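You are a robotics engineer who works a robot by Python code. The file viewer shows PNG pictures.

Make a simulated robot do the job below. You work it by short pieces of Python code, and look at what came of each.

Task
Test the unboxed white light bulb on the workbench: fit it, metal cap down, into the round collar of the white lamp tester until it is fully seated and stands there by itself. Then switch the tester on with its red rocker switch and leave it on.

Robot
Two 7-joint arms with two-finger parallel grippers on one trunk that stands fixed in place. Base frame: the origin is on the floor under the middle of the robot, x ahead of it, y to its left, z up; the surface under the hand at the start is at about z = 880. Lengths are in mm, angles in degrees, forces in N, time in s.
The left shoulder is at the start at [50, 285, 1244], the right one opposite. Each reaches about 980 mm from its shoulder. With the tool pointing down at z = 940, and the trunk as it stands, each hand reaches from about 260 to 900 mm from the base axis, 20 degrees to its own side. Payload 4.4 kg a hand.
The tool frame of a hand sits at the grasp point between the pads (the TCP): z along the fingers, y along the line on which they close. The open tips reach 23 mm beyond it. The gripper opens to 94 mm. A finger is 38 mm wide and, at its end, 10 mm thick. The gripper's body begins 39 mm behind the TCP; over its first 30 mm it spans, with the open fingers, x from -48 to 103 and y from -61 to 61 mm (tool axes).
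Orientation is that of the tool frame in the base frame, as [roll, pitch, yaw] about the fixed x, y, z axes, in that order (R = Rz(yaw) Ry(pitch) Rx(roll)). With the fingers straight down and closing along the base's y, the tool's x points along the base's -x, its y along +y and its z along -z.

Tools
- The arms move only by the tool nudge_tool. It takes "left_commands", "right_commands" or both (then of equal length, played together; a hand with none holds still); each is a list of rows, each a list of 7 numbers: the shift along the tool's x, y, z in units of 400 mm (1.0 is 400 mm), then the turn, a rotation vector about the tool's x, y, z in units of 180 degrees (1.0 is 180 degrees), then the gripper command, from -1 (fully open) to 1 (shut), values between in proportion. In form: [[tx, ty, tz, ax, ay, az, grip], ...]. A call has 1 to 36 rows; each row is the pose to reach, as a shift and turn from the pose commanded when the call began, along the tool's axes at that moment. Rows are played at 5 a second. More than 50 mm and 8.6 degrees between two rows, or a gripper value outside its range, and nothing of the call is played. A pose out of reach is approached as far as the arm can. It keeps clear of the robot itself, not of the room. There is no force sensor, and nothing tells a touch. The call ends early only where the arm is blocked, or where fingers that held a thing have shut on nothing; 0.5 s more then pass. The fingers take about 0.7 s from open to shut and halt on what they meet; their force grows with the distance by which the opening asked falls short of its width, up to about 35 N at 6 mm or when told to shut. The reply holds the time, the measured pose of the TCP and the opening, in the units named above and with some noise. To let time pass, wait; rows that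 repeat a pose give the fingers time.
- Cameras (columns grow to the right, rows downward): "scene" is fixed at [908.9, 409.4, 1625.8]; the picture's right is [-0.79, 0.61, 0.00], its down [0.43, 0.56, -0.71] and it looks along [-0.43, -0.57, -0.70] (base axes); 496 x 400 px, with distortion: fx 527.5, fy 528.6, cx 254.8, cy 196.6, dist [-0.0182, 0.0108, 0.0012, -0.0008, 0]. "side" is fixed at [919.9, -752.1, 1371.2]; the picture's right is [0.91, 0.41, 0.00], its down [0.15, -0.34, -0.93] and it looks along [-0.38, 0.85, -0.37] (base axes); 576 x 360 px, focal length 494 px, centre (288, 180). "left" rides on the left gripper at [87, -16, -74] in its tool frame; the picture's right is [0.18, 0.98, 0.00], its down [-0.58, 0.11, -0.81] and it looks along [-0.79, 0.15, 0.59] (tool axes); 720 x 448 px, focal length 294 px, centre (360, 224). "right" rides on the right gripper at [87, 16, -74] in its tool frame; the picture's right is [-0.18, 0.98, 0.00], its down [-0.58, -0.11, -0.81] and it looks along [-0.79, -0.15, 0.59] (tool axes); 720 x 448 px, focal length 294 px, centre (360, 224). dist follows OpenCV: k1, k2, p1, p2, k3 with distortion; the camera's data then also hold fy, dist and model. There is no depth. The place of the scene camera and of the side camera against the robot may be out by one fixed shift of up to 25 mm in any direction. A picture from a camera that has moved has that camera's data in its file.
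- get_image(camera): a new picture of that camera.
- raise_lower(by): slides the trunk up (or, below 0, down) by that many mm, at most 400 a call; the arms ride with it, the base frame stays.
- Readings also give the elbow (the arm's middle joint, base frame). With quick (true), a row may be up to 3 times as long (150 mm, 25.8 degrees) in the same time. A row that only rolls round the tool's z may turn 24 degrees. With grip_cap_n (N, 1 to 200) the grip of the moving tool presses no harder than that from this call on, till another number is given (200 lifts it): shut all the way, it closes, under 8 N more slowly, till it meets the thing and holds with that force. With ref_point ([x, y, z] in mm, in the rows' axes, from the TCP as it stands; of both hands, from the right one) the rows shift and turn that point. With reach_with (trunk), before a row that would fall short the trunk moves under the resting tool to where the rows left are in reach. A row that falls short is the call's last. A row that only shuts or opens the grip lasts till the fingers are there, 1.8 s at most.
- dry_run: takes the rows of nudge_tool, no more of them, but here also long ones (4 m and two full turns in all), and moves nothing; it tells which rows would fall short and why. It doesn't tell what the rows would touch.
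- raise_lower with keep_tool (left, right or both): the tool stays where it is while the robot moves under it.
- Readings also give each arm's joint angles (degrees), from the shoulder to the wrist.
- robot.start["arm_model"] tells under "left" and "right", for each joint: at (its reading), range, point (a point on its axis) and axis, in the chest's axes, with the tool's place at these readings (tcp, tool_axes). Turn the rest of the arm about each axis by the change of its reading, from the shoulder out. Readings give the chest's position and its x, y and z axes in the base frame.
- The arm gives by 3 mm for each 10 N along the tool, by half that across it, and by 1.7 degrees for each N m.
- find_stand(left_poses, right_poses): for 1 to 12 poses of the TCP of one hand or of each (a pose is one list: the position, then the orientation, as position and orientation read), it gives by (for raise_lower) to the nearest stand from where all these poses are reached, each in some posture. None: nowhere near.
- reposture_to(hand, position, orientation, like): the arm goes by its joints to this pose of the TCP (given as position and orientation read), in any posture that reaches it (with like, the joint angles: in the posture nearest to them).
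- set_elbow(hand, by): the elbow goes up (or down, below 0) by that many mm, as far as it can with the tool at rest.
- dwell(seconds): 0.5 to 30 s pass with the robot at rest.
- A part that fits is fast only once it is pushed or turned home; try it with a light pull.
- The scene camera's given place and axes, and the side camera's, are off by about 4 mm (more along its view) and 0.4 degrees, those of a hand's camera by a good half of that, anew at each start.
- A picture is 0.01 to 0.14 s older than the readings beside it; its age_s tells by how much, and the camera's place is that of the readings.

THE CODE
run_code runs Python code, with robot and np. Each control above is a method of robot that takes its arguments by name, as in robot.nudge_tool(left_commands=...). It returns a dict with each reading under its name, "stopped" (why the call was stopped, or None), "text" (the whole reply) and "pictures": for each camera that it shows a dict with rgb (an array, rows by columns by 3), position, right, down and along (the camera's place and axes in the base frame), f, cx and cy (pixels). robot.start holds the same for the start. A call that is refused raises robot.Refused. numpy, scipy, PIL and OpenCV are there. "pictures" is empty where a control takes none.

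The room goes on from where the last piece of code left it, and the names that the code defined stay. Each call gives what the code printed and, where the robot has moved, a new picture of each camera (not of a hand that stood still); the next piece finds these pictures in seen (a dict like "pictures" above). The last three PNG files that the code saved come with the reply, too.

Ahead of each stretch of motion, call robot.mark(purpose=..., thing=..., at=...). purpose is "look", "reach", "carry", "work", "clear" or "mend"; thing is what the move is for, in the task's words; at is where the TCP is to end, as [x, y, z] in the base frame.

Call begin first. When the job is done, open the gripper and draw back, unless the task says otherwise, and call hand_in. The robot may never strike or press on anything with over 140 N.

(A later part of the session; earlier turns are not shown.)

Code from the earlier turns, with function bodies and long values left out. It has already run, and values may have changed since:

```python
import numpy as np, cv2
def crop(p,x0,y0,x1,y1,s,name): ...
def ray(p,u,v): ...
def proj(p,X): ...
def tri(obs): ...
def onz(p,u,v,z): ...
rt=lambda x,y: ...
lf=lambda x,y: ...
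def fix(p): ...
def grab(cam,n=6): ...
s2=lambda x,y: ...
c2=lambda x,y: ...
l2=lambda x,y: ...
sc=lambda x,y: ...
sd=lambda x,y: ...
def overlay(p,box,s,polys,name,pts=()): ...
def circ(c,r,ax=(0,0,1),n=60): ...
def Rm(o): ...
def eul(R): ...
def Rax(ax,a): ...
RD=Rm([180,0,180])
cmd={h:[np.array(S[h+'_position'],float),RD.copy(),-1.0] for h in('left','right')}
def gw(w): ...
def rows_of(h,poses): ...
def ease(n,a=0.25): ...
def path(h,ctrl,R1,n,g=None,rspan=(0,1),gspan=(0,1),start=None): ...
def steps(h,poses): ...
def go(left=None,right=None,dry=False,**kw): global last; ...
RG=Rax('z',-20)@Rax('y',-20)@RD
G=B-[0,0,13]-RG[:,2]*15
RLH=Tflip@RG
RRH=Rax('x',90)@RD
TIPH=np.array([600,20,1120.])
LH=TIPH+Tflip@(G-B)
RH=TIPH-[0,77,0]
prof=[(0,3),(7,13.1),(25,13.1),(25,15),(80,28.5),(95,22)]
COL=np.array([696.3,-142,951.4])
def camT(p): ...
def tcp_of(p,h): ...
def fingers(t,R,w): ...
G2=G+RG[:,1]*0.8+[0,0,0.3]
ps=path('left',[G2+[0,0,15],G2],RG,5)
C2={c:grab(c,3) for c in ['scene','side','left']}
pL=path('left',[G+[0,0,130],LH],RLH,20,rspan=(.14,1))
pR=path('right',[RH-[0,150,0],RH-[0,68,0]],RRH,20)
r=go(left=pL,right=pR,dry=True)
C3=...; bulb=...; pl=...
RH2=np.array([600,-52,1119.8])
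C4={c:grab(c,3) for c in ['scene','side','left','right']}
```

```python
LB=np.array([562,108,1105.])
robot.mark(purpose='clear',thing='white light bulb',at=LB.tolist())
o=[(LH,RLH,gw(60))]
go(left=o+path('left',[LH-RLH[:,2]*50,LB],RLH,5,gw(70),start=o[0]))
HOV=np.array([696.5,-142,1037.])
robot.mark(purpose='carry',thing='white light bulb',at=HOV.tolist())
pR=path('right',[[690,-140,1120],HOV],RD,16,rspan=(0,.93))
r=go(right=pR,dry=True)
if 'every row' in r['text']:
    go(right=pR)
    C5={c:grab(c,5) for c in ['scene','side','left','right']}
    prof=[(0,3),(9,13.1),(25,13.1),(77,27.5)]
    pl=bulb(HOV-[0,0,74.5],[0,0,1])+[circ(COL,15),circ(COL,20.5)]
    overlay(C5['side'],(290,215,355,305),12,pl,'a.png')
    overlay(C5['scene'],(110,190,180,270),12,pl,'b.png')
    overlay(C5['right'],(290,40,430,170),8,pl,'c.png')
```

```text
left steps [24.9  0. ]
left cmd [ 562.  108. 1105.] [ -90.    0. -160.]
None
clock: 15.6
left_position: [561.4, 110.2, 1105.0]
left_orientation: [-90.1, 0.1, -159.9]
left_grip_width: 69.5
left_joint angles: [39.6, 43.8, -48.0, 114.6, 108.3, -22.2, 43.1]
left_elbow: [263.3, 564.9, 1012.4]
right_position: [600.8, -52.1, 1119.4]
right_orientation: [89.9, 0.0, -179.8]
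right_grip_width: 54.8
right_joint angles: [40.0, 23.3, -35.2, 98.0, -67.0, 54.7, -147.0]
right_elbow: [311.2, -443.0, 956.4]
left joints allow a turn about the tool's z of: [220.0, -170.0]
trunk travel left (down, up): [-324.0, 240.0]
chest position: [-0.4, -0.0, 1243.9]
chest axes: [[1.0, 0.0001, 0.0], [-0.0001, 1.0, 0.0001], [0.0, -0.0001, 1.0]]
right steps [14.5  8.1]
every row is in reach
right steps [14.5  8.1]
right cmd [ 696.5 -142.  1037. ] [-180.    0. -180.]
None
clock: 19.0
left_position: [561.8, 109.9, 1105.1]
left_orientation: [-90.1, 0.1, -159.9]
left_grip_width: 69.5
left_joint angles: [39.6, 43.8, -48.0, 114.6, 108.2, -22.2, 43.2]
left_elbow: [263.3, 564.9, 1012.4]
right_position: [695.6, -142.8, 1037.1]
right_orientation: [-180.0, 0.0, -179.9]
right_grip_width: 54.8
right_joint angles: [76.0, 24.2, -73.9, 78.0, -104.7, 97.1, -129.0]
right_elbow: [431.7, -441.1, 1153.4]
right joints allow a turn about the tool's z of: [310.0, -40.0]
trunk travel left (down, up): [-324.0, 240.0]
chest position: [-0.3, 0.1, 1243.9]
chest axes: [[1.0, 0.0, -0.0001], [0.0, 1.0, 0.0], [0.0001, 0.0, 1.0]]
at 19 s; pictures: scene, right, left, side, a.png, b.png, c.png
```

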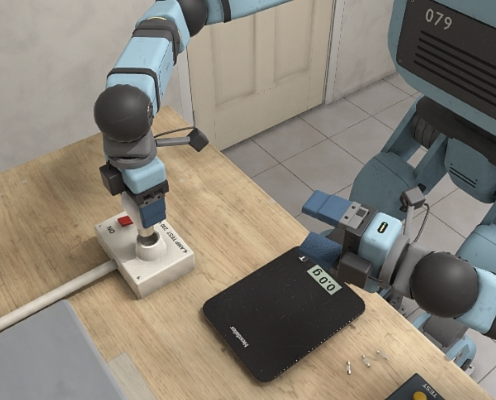

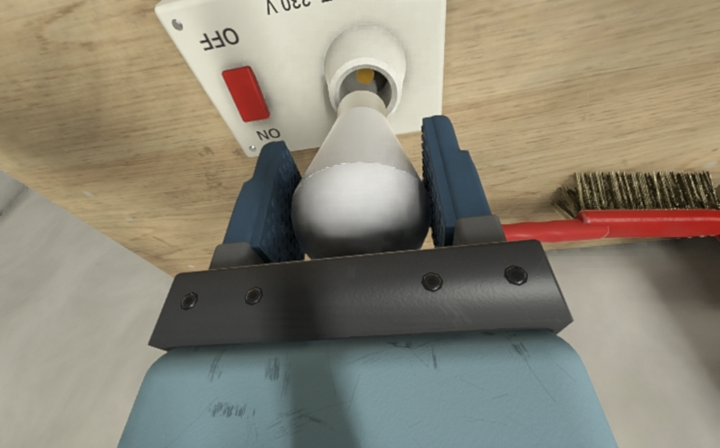

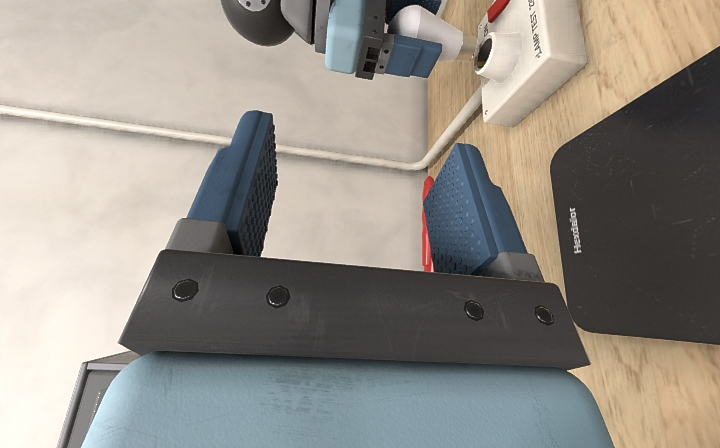

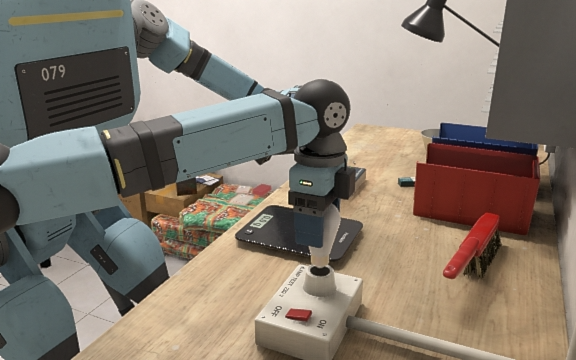

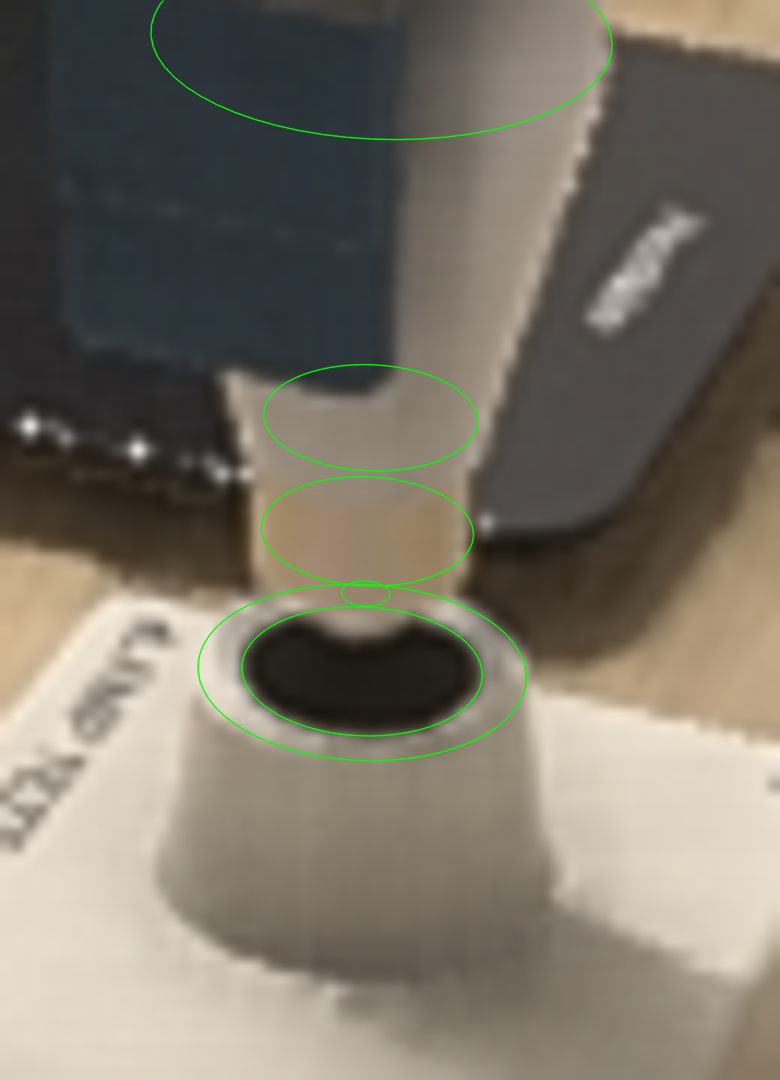

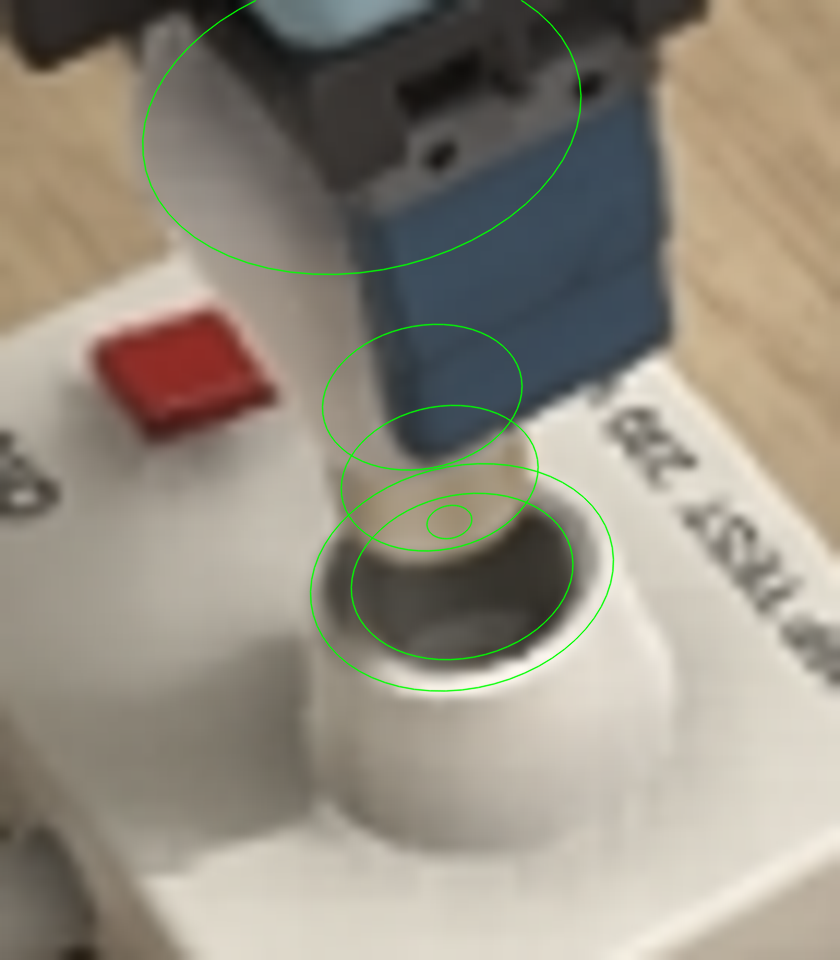

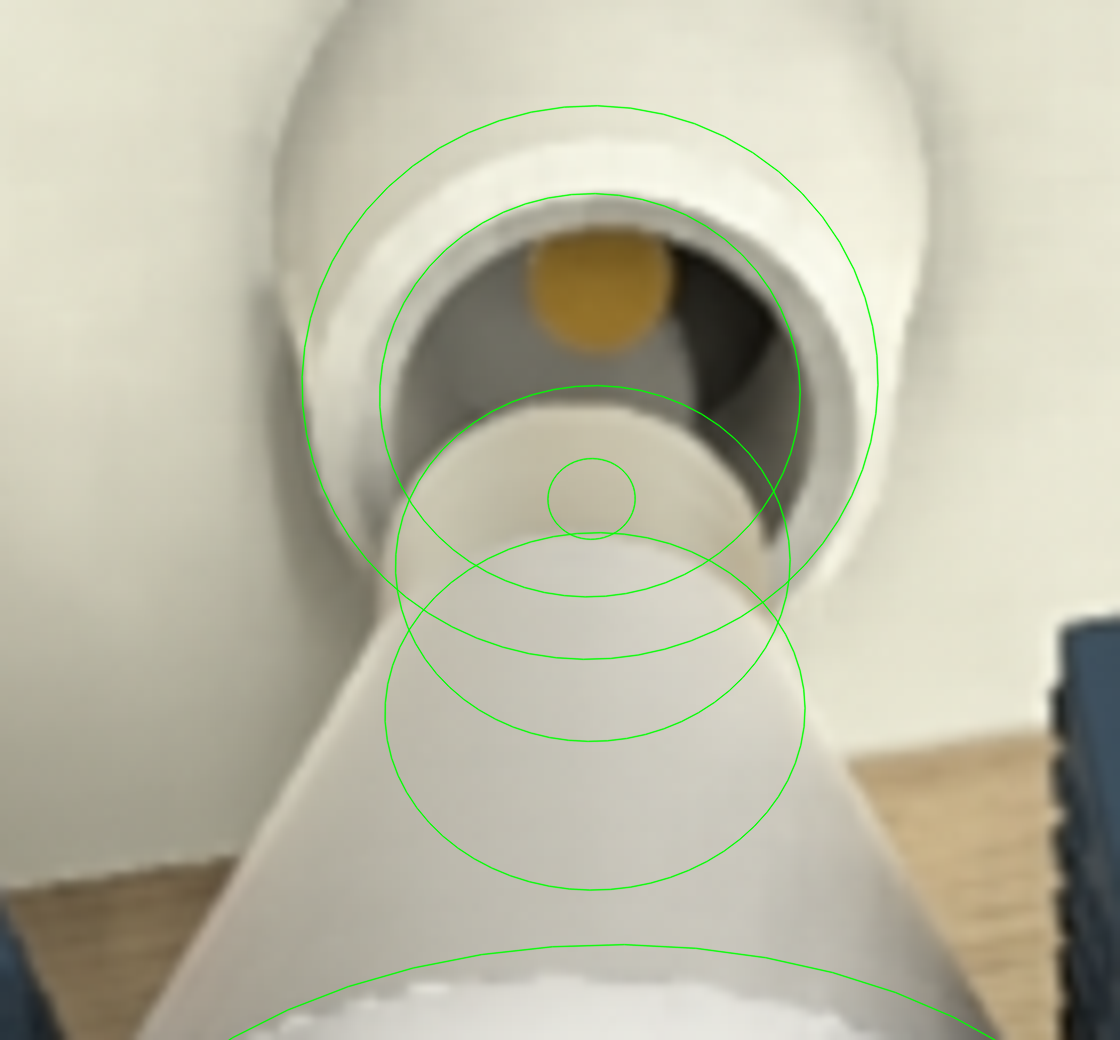

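```python
pr=C5['right'];u=lambda x,y:(pr,290+x/8-.5,40+y/8-.5)
for z in (951.4,949,947):
    pts=np.array([onz(*u(*q),z) for q in [(605,227),(400,400),(812,430),(460,285),(760,295),(783,540)]])
    A=np.c_[2*pts[:,:2],np.ones(len(pts))];s=np.linalg.lstsq(A,(pts[:,:2]**2).sum(1),rcond=None)[0];print(z,s[:2],np.sqrt(s[2]+s[0]**2+s[1]**2))
for z in (935,930,925,920,915): print(onz(*u(600,281),z))
overlay(C5['left'],(400,0,540,100),8,pl,'a.png')
crop(C3['left'],490,0,620,150,7,'b.png')
crop(C5['right'],190,20,310,160,7,'c.png')
```

```text
951.4 [ 699.09317238 -141.39246524] 15.228836966840822
949 [ 700.44253511 -141.58321665] 15.440185682855782
947 [ 701.55626946 -141.74392328] 15.613262582520592
[ 695.6 -141.   935. ]
[ 698.1 -141.3  930. ]
[ 700.6 -141.7  925. ]
[ 703.1 -142.1  920. ]
[ 705.6 -142.5  915. ]
at 19 s; pictures: a.png, b.png, c.png
```

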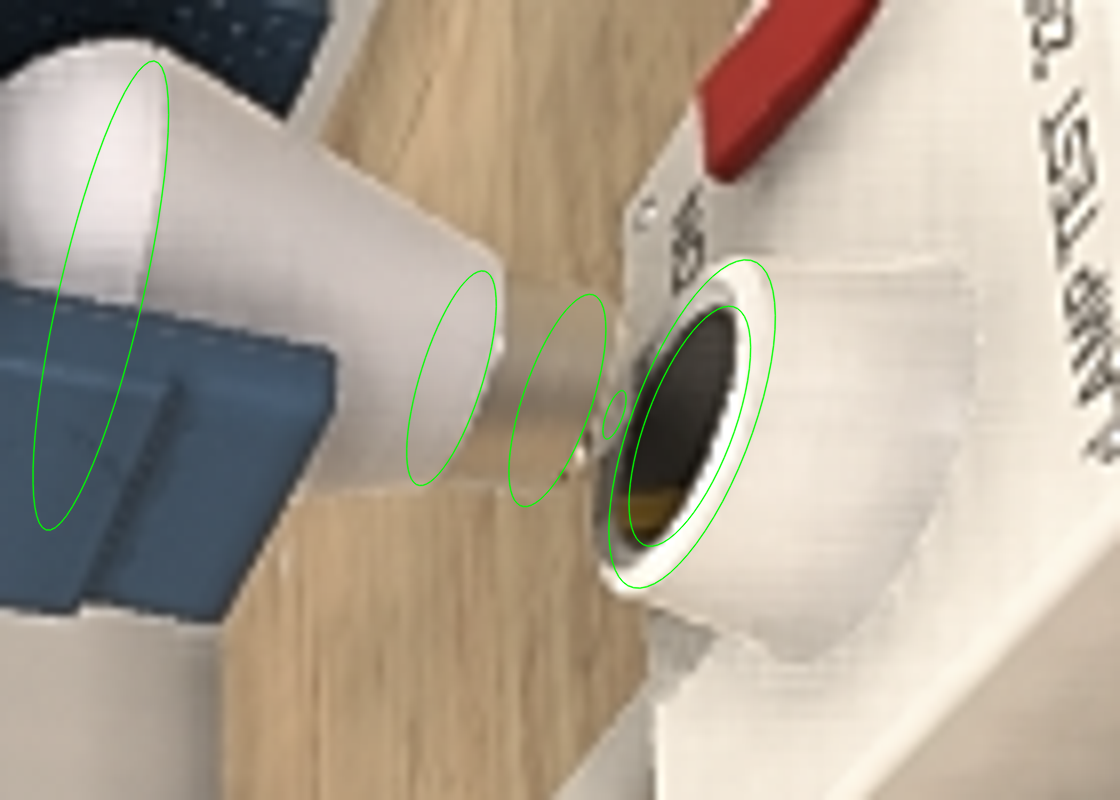

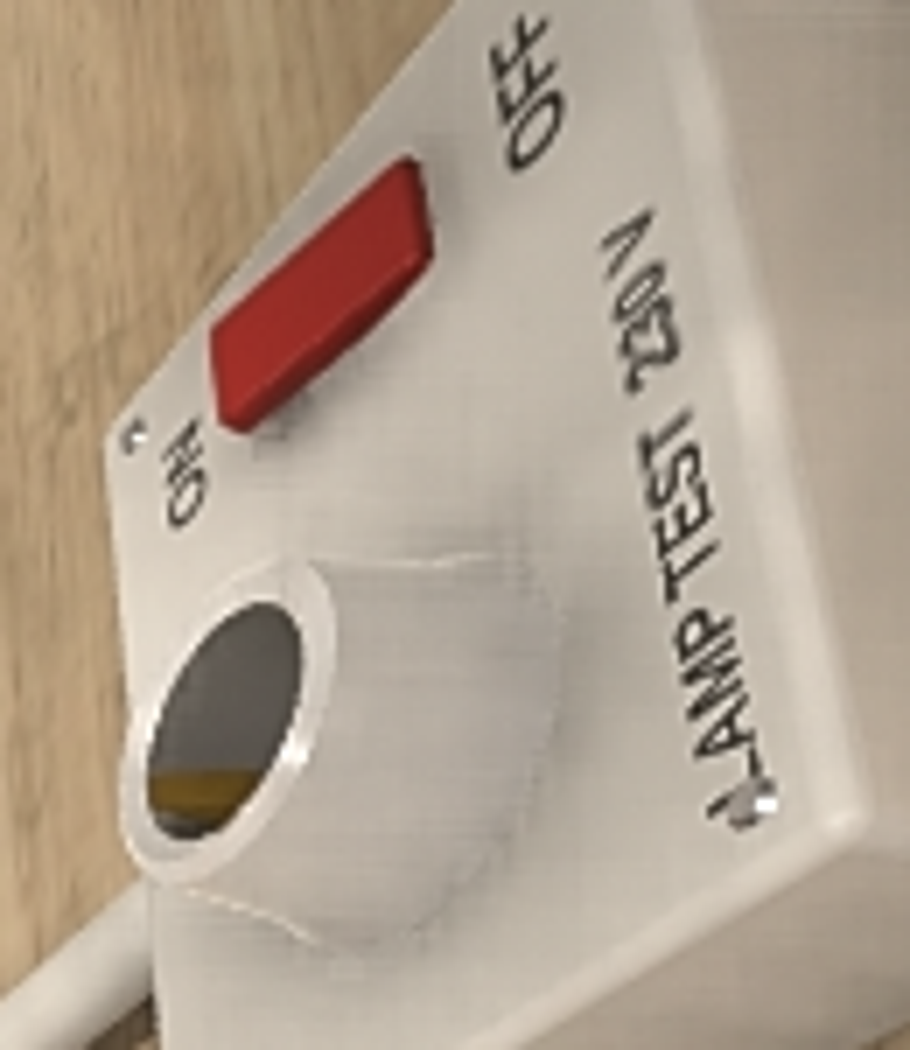

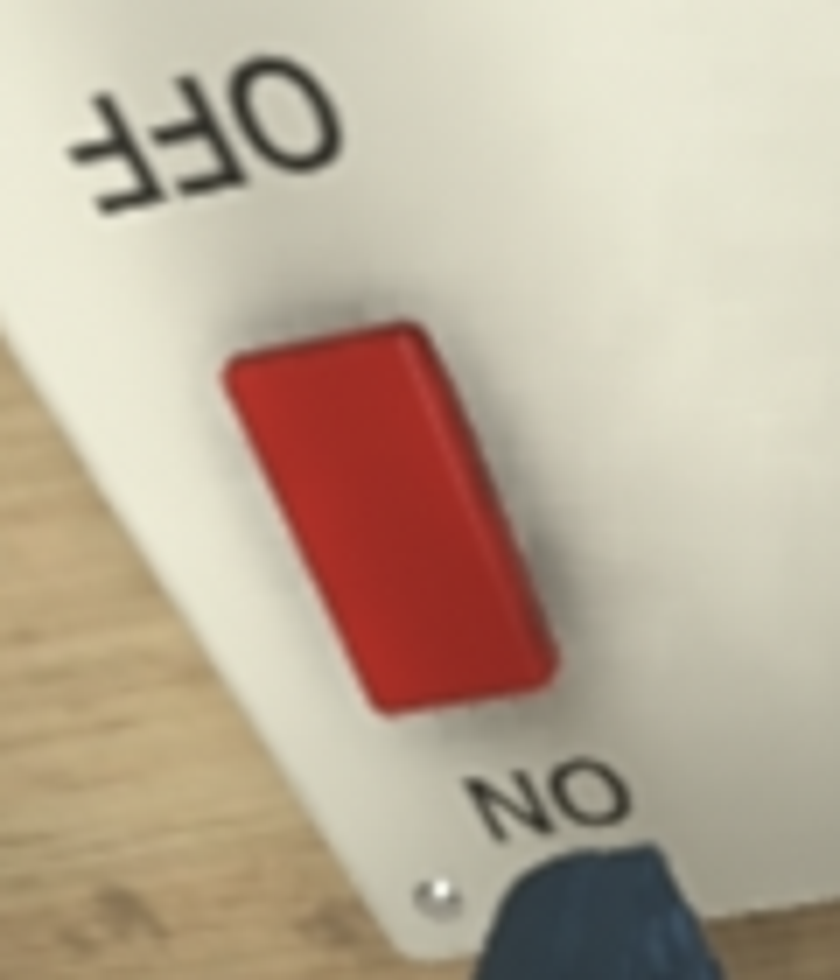

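```python
XY=np.array([697.0,-140.2])
robot.mark(purpose='carry',thing='white light bulb',at=[*XY.tolist(),1006])
t5,_=tcp_of(C5['right'],'right');print('offset',t5-HOV)
go(right=[(np.r_[XY,z],RD,1.0) for z in (1034,1029,1024,1019,1014,1010,1007,1006)])
def look(n=4):
    C={c:grab(c,n) for c in ['scene','side','left','right']}
    t,R=tcp_of(C['right'],'right');print('tcp',t.round(2),'dev',(t-cmd['right'][0]).round(2),eul(R).round(2))
    return C
C6=look()
pl=bulb(cmd['right'][0]-[0,0,74.5],[0,0,1])+[circ(COL,15)]
overlay(C6['side'],(290,215,355,305),10,[],'a.png')
overlay(C6['left'],(400,0,540,100),8,[],'b.png')
overlay(C6['right'],(290,40,430,170),8,pl,'c.png')
```

```text
offset [-1.06974327 -2.03217248  0.64309149]
right steps [5. 0.]
right cmd [ 697.  -140.2 1006. ] [180.   0. 180.]
None
clock: 20.9
left_position: [561.5, 110.0, 1105.1]
left_orientation: [-90.0, 0.1, -159.9]
left_grip_width: 69.5
left_joint angles: [39.6, 43.8, -48.0, 114.6, 108.2, -22.2, 43.2]
left_elbow: [263.3, 564.9, 1012.4]
right_position: [696.6, -140.7, 1008.1]
right_orientation: [179.9, 0.0, -179.9]
right_grip_width: 54.8
right_joint angles: [74.1, 23.9, -75.0, 77.1, -105.9, 94.6, -129.5]
right_elbow: [425.6, -436.8, 1139.7]
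right joints allow a turn about the tool's z of: [310.0, -40.0]
trunk travel left (down, up): [-324.0, 240.0]
chest position: [-0.6, 0.2, 1243.9]
chest axes: [[1.0, 0.0, 0.0002], [0.0, 1.0, -0.0002], [-0.0002, 0.0002, 1.0]]
tcp [ 696.18 -141.31 1006.93] dev [-0.82 -1.11  0.93] [ 1.7990e+02 -2.0000e-02 -1.7994e+02]
at 21 s; pictures: scene, right, side, a.png, b.png, c.png
```

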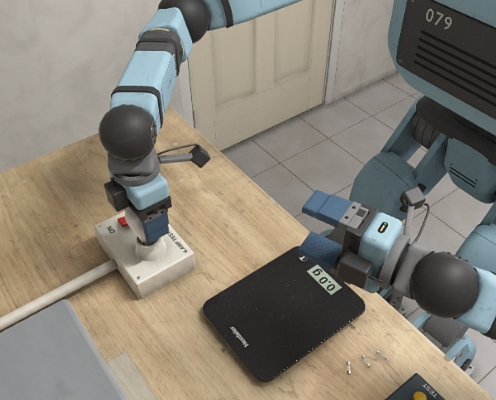

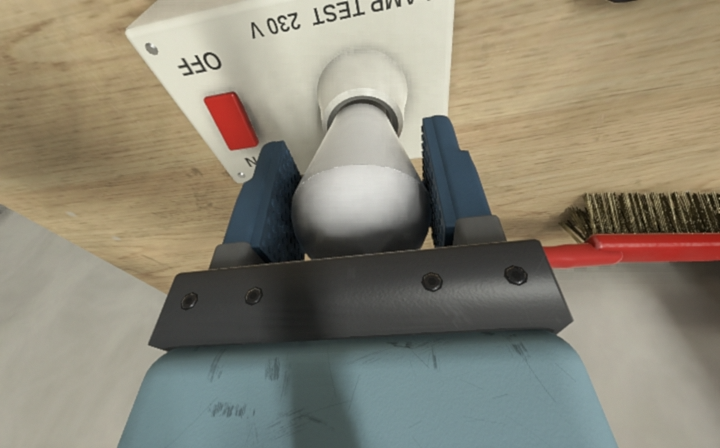

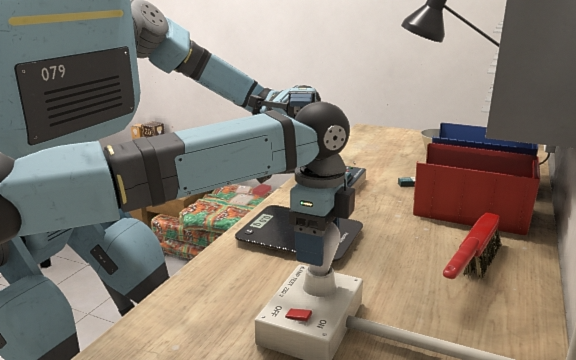

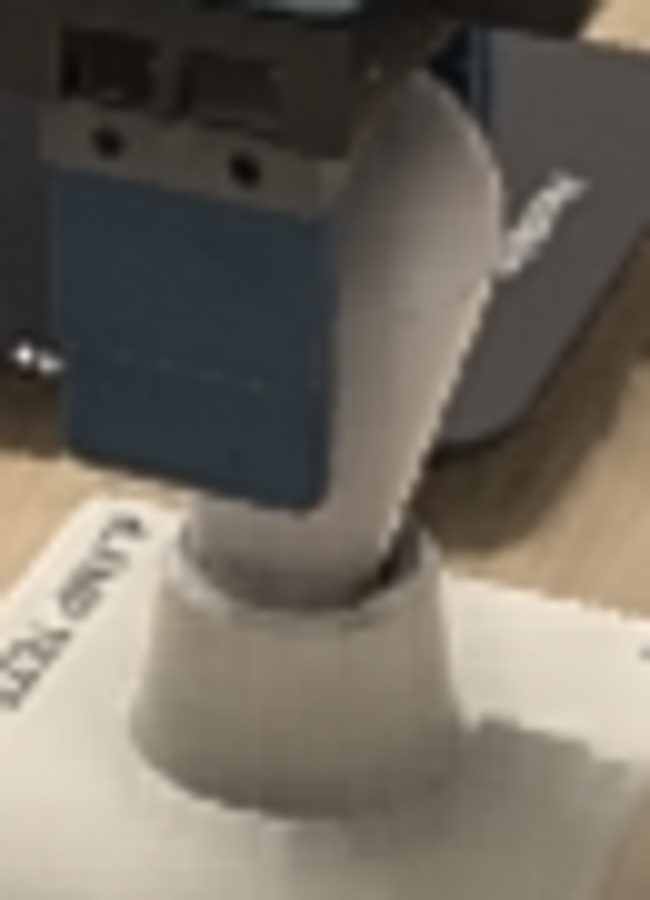

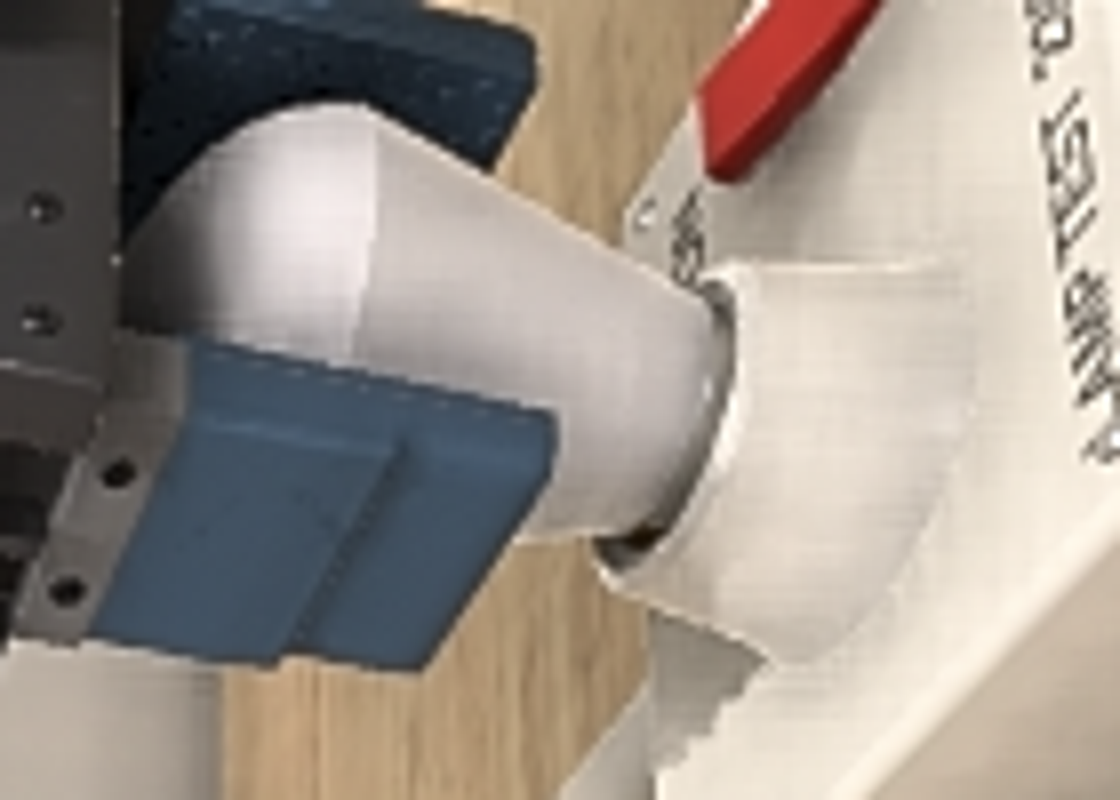

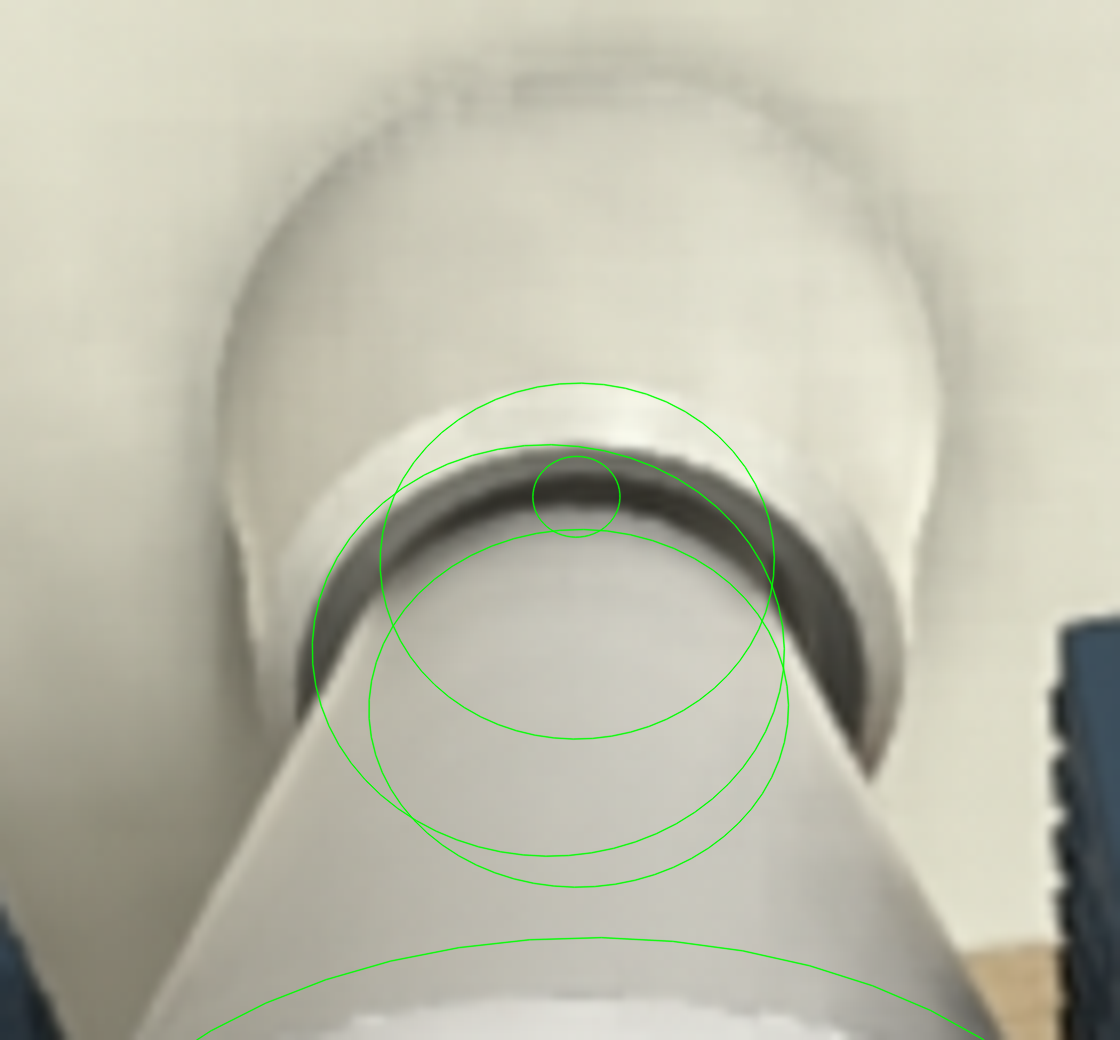

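```python
XY2=np.array([695.0,-140.2])
robot.mark(purpose='work',thing='white light bulb',at=[*XY2.tolist(),999])
go(right=[(np.r_[(XY+XY2)/2,1004.5],RD,1.0)]+[(np.r_[XY2,z],RD,1.0) for z in (1002.5,1000.5,999)])
C7=look()
pl=bulb(cmd['right'][0]-[0,0,74.5],[0,0,1])+[circ(COL,15)]
overlay(C7['side'],(290,215,355,305),10,[],'a.png')
overlay(C7['left'],(400,0,540,100),8,[],'b.png')
overlay(C7['right'],(290,40,430,180),8,[],'c.png')
```

```text
right steps [2.2 0. ]
right cmd [ 695.  -140.2  999. ] [180.   0. 180.]
None
clock: 21.9
left_position: [560.6, 111.6, 1105.0]
left_orientation: [-90.0, 0.2, -159.9]
left_grip_width: 69.5
left_joint angles: [39.6, 43.8, -48.0, 114.5, 108.2, -22.2, 43.1]
left_elbow: [263.3, 564.9, 1012.4]
right_position: [695.6, -141.0, 1005.1]
right_orientation: [179.8, 0.4, -179.9]
right_grip_width: 54.8
right_joint angles: [73.9, 24.1, -75.1, 77.4, -106.3, 94.2, -129.3]
right_elbow: [426.8, -440.5, 1140.7]
right joints allow a turn about the tool's z of: [310.0, -40.0]
trunk travel left (down, up): [-324.0, 240.0]
chest position: [-0.5, 1.4, 1244.7]
chest axes: [[1.0, 0.0, 0.0012], [0.0, 1.0, -0.0004], [-0.0012, 0.0004, 1.0]]
tcp [ 694.9  -142.54 1005.94] dev [-0.1  -2.34  6.94] [ 179.78    0.39 -180.  ]
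at 22 s; pictures: scene, side, a.png, b.png, c.png
```

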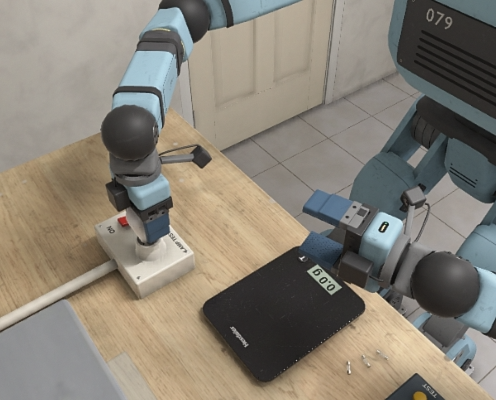

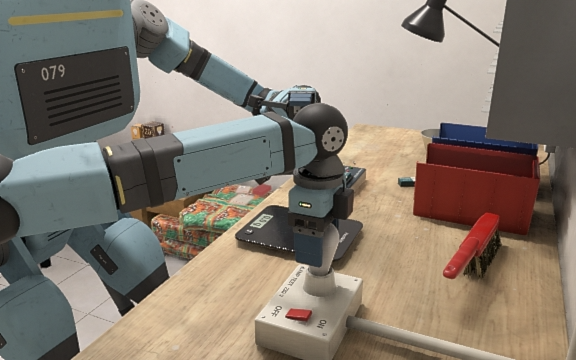

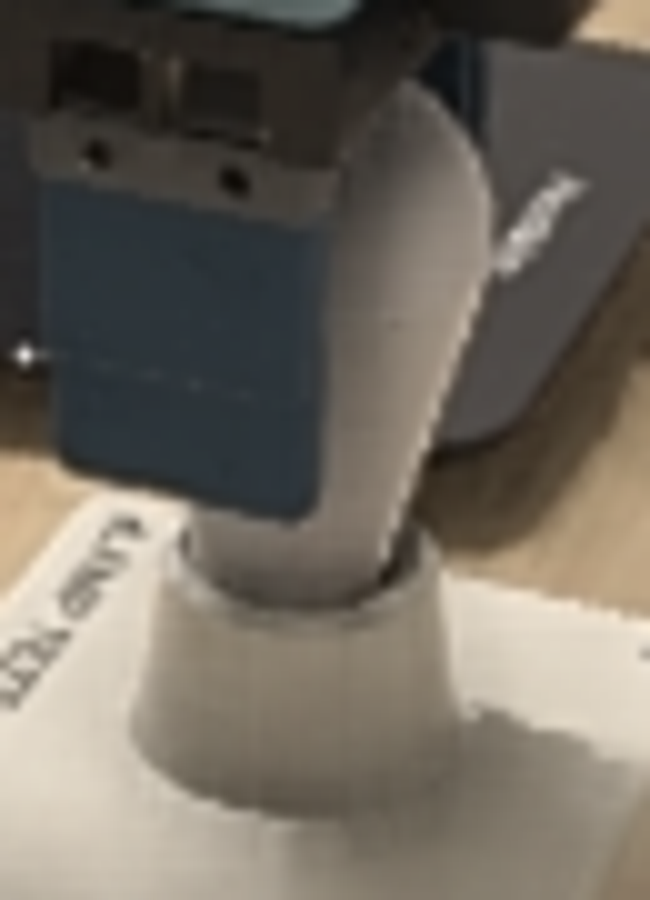

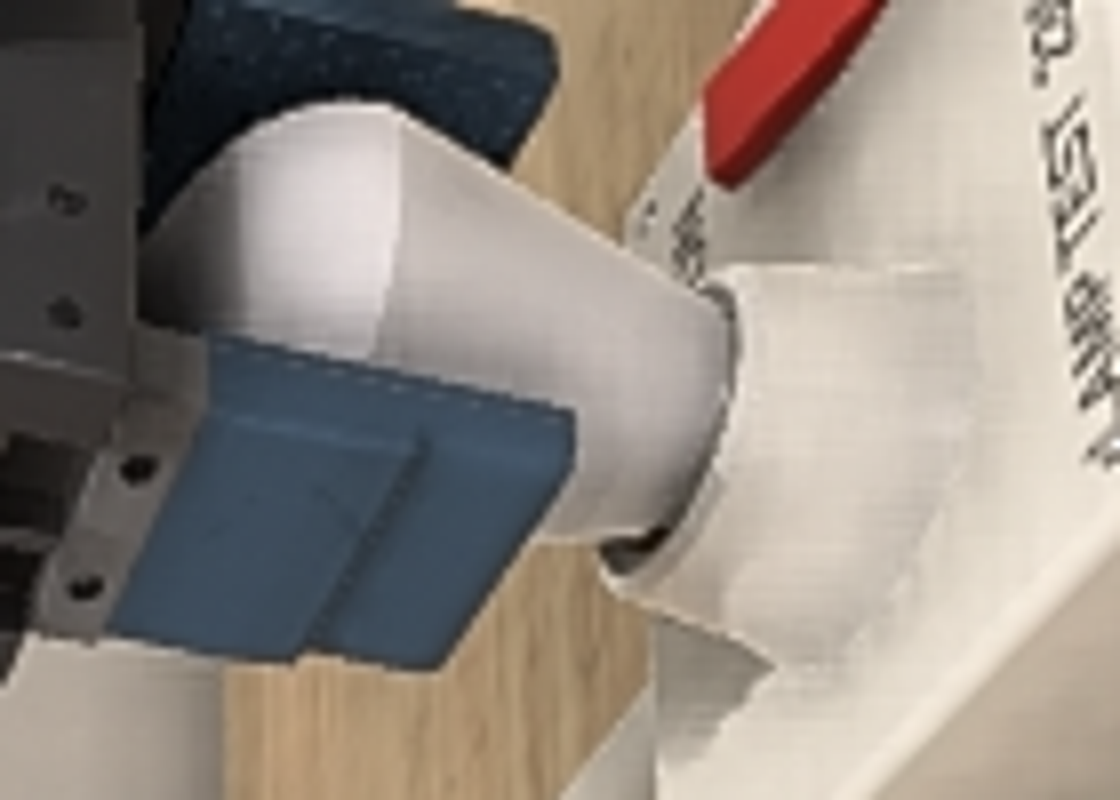

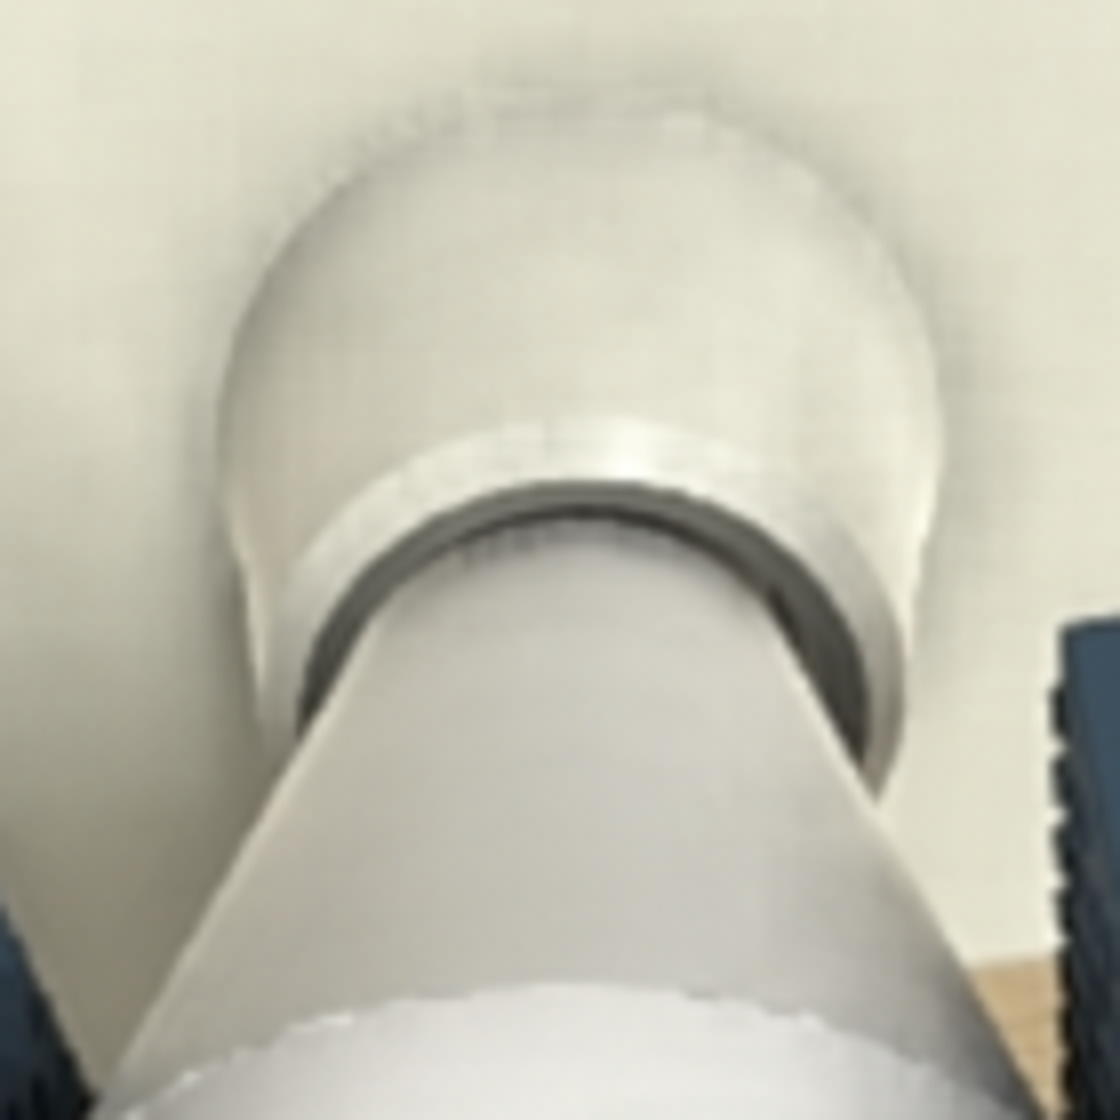

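```python
def enh(p,box,s,name,polys=(),gam=0.55):
    q=dict(p);q['rgb']=(255*(p['rgb']/255.)**gam).astype(np.uint8);overlay(q,box,s,polys,name)
c=np.array([699.1,-141.4])
enh(C5['right'],(330,55,400,115),14,'a.png',[circ([*c,951.4],15.2),circ([*c,927],15.2),circ([*c,928],5.3)])
enh(C5['right'],(330,55,400,115),14,'b.png')
enh(C3['left'],(315,125,405,230),10,'c.png',[circ(TIPH+[0.5,2.5,-0.5]+np.array([0,-d,0]),r,(0,1,0)) for d,r in [(0,3),(9,13.1),(26,13.8)]],0.8)
```

```text
at 22 s; pictures: a.png, b.png, c.png
```

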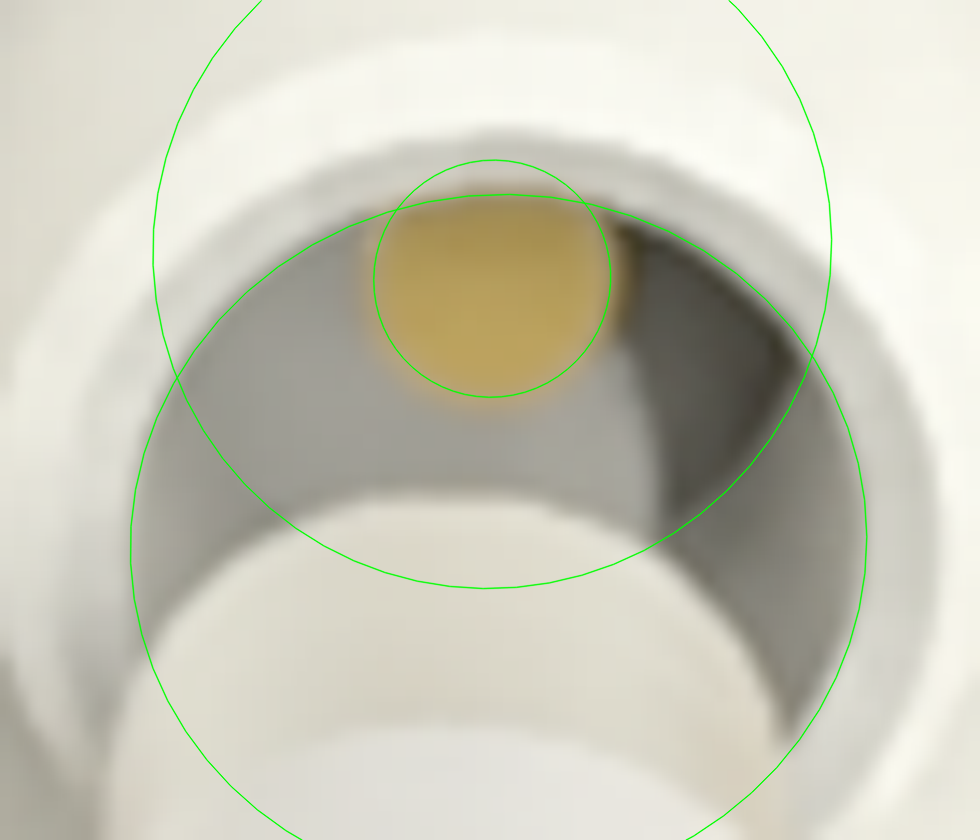

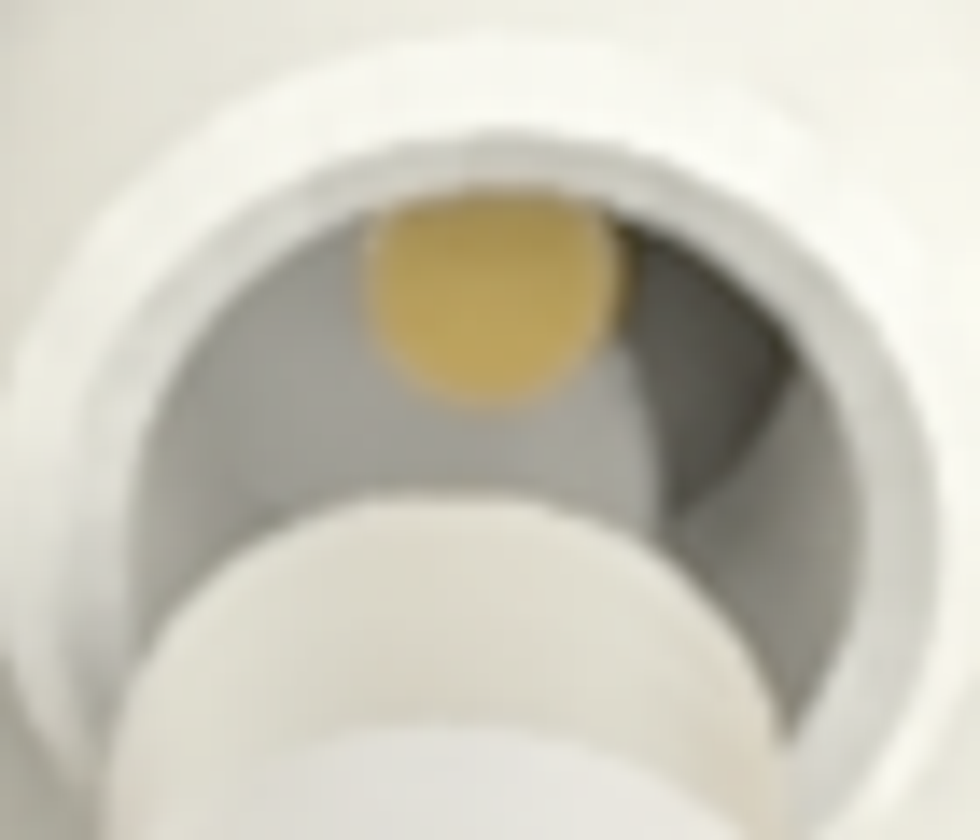

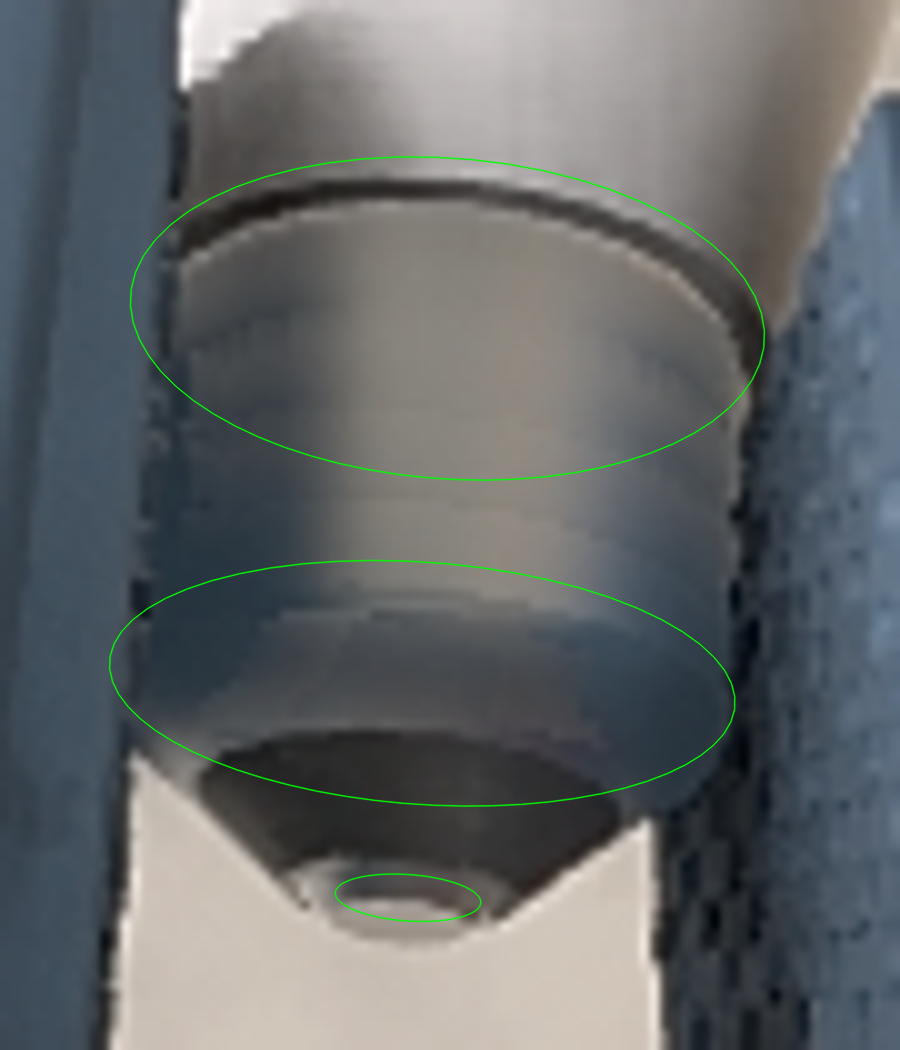

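```python
robot.mark(purpose='work',thing='white light bulb',at=[*XY2.tolist(),1007.5])
go(right=[(np.r_[XY2,z],RD,1.0) for z in (1002.5,1005.5,1007.5)])
C8=look()
def flow(pa,pb,box):
    x0,y0,x1,y1=box;f=lambda p:cv2.cvtColor(p['rgb'],cv2.COLOR_RGB2GRAY).astype(np.float32)
    W=np.array([[1,0,x0],[0,1,y0]],np.float32)
    cc,W=cv2.findTransformECC(f(pa)[y0:y1,x0:x1].copy(),f(pb),W,cv2.MOTION_TRANSLATION,(3,200,1e-6),None,3)
    return (W[:,2]-[x0,y0]).round(2),round(cc,3)
for nm,C in (('6',C6),('8',C8)):
    print(nm,'text',flow(C7['right'],C['right'],(300,3,400,35)),'seam',flow(C7['right'],C['right'],(320,150,400,185)))
print(proj(C7['right'],[[655,-150,923],[655,-150,922],[656,-150,923]]))
overlay(C8['side'],(290,215,355,305),10,[],'a.png')
overlay(C8['left'],(400,0,540,100),8,[],'b.png')
overlay(C8['right'],(290,40,430,180),8,[],'c.png')
```

```text
right steps [3.5 0. ]
right cmd [ 695.  -140.2 1007.5] [180.   0. 180.]
None
clock: 22.9
left_position: [562.3, 109.5, 1105.5]
left_orientation: [-89.9, 0.1, -160.0]
left_grip_width: 69.5
left_joint angles: [39.7, 43.8, -48.0, 114.6, 108.2, -22.2, 43.2]
left_elbow: [263.3, 564.9, 1012.4]
right_position: [695.5, -140.8, 1005.5]
right_orientation: [180.0, 0.0, -179.9]
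right_grip_width: 54.8
right_joint angles: [74.1, 24.1, -75.1, 77.6, -105.9, 94.5, -129.1]
right_elbow: [425.5, -438.0, 1141.9]
right joints allow a turn about the tool's z of: [310.0, -40.0]
trunk travel left (down, up): [-324.0, 240.0]
chest position: [0.6, -0.4, 1244.6]
chest axes: [[1.0, 0.0, -0.0008], [0.0, 1.0, 0.0], [0.0008, 0.0, 1.0]]
tcp [ 694.58 -142.88 1006.57] dev [-0.42 -2.68 -0.93] [-1.7998e+02 -2.0000e-02 -1.7996e+02]
6 text (array([-0.14, -3.86]), 0.997) seam (array([0.58, 1.15]), 0.992)
8 text (array([0.04, 1.2 ]), 0.993) seam (array([ 0.7 , -0.37]), 0.997)
[[326.64358384  14.0225506 ]
 [326.77558572  13.17168605]
 [327.23565139  16.50468253]]
at 23 s; pictures: scene, side, a.png, b.png, c.png
```

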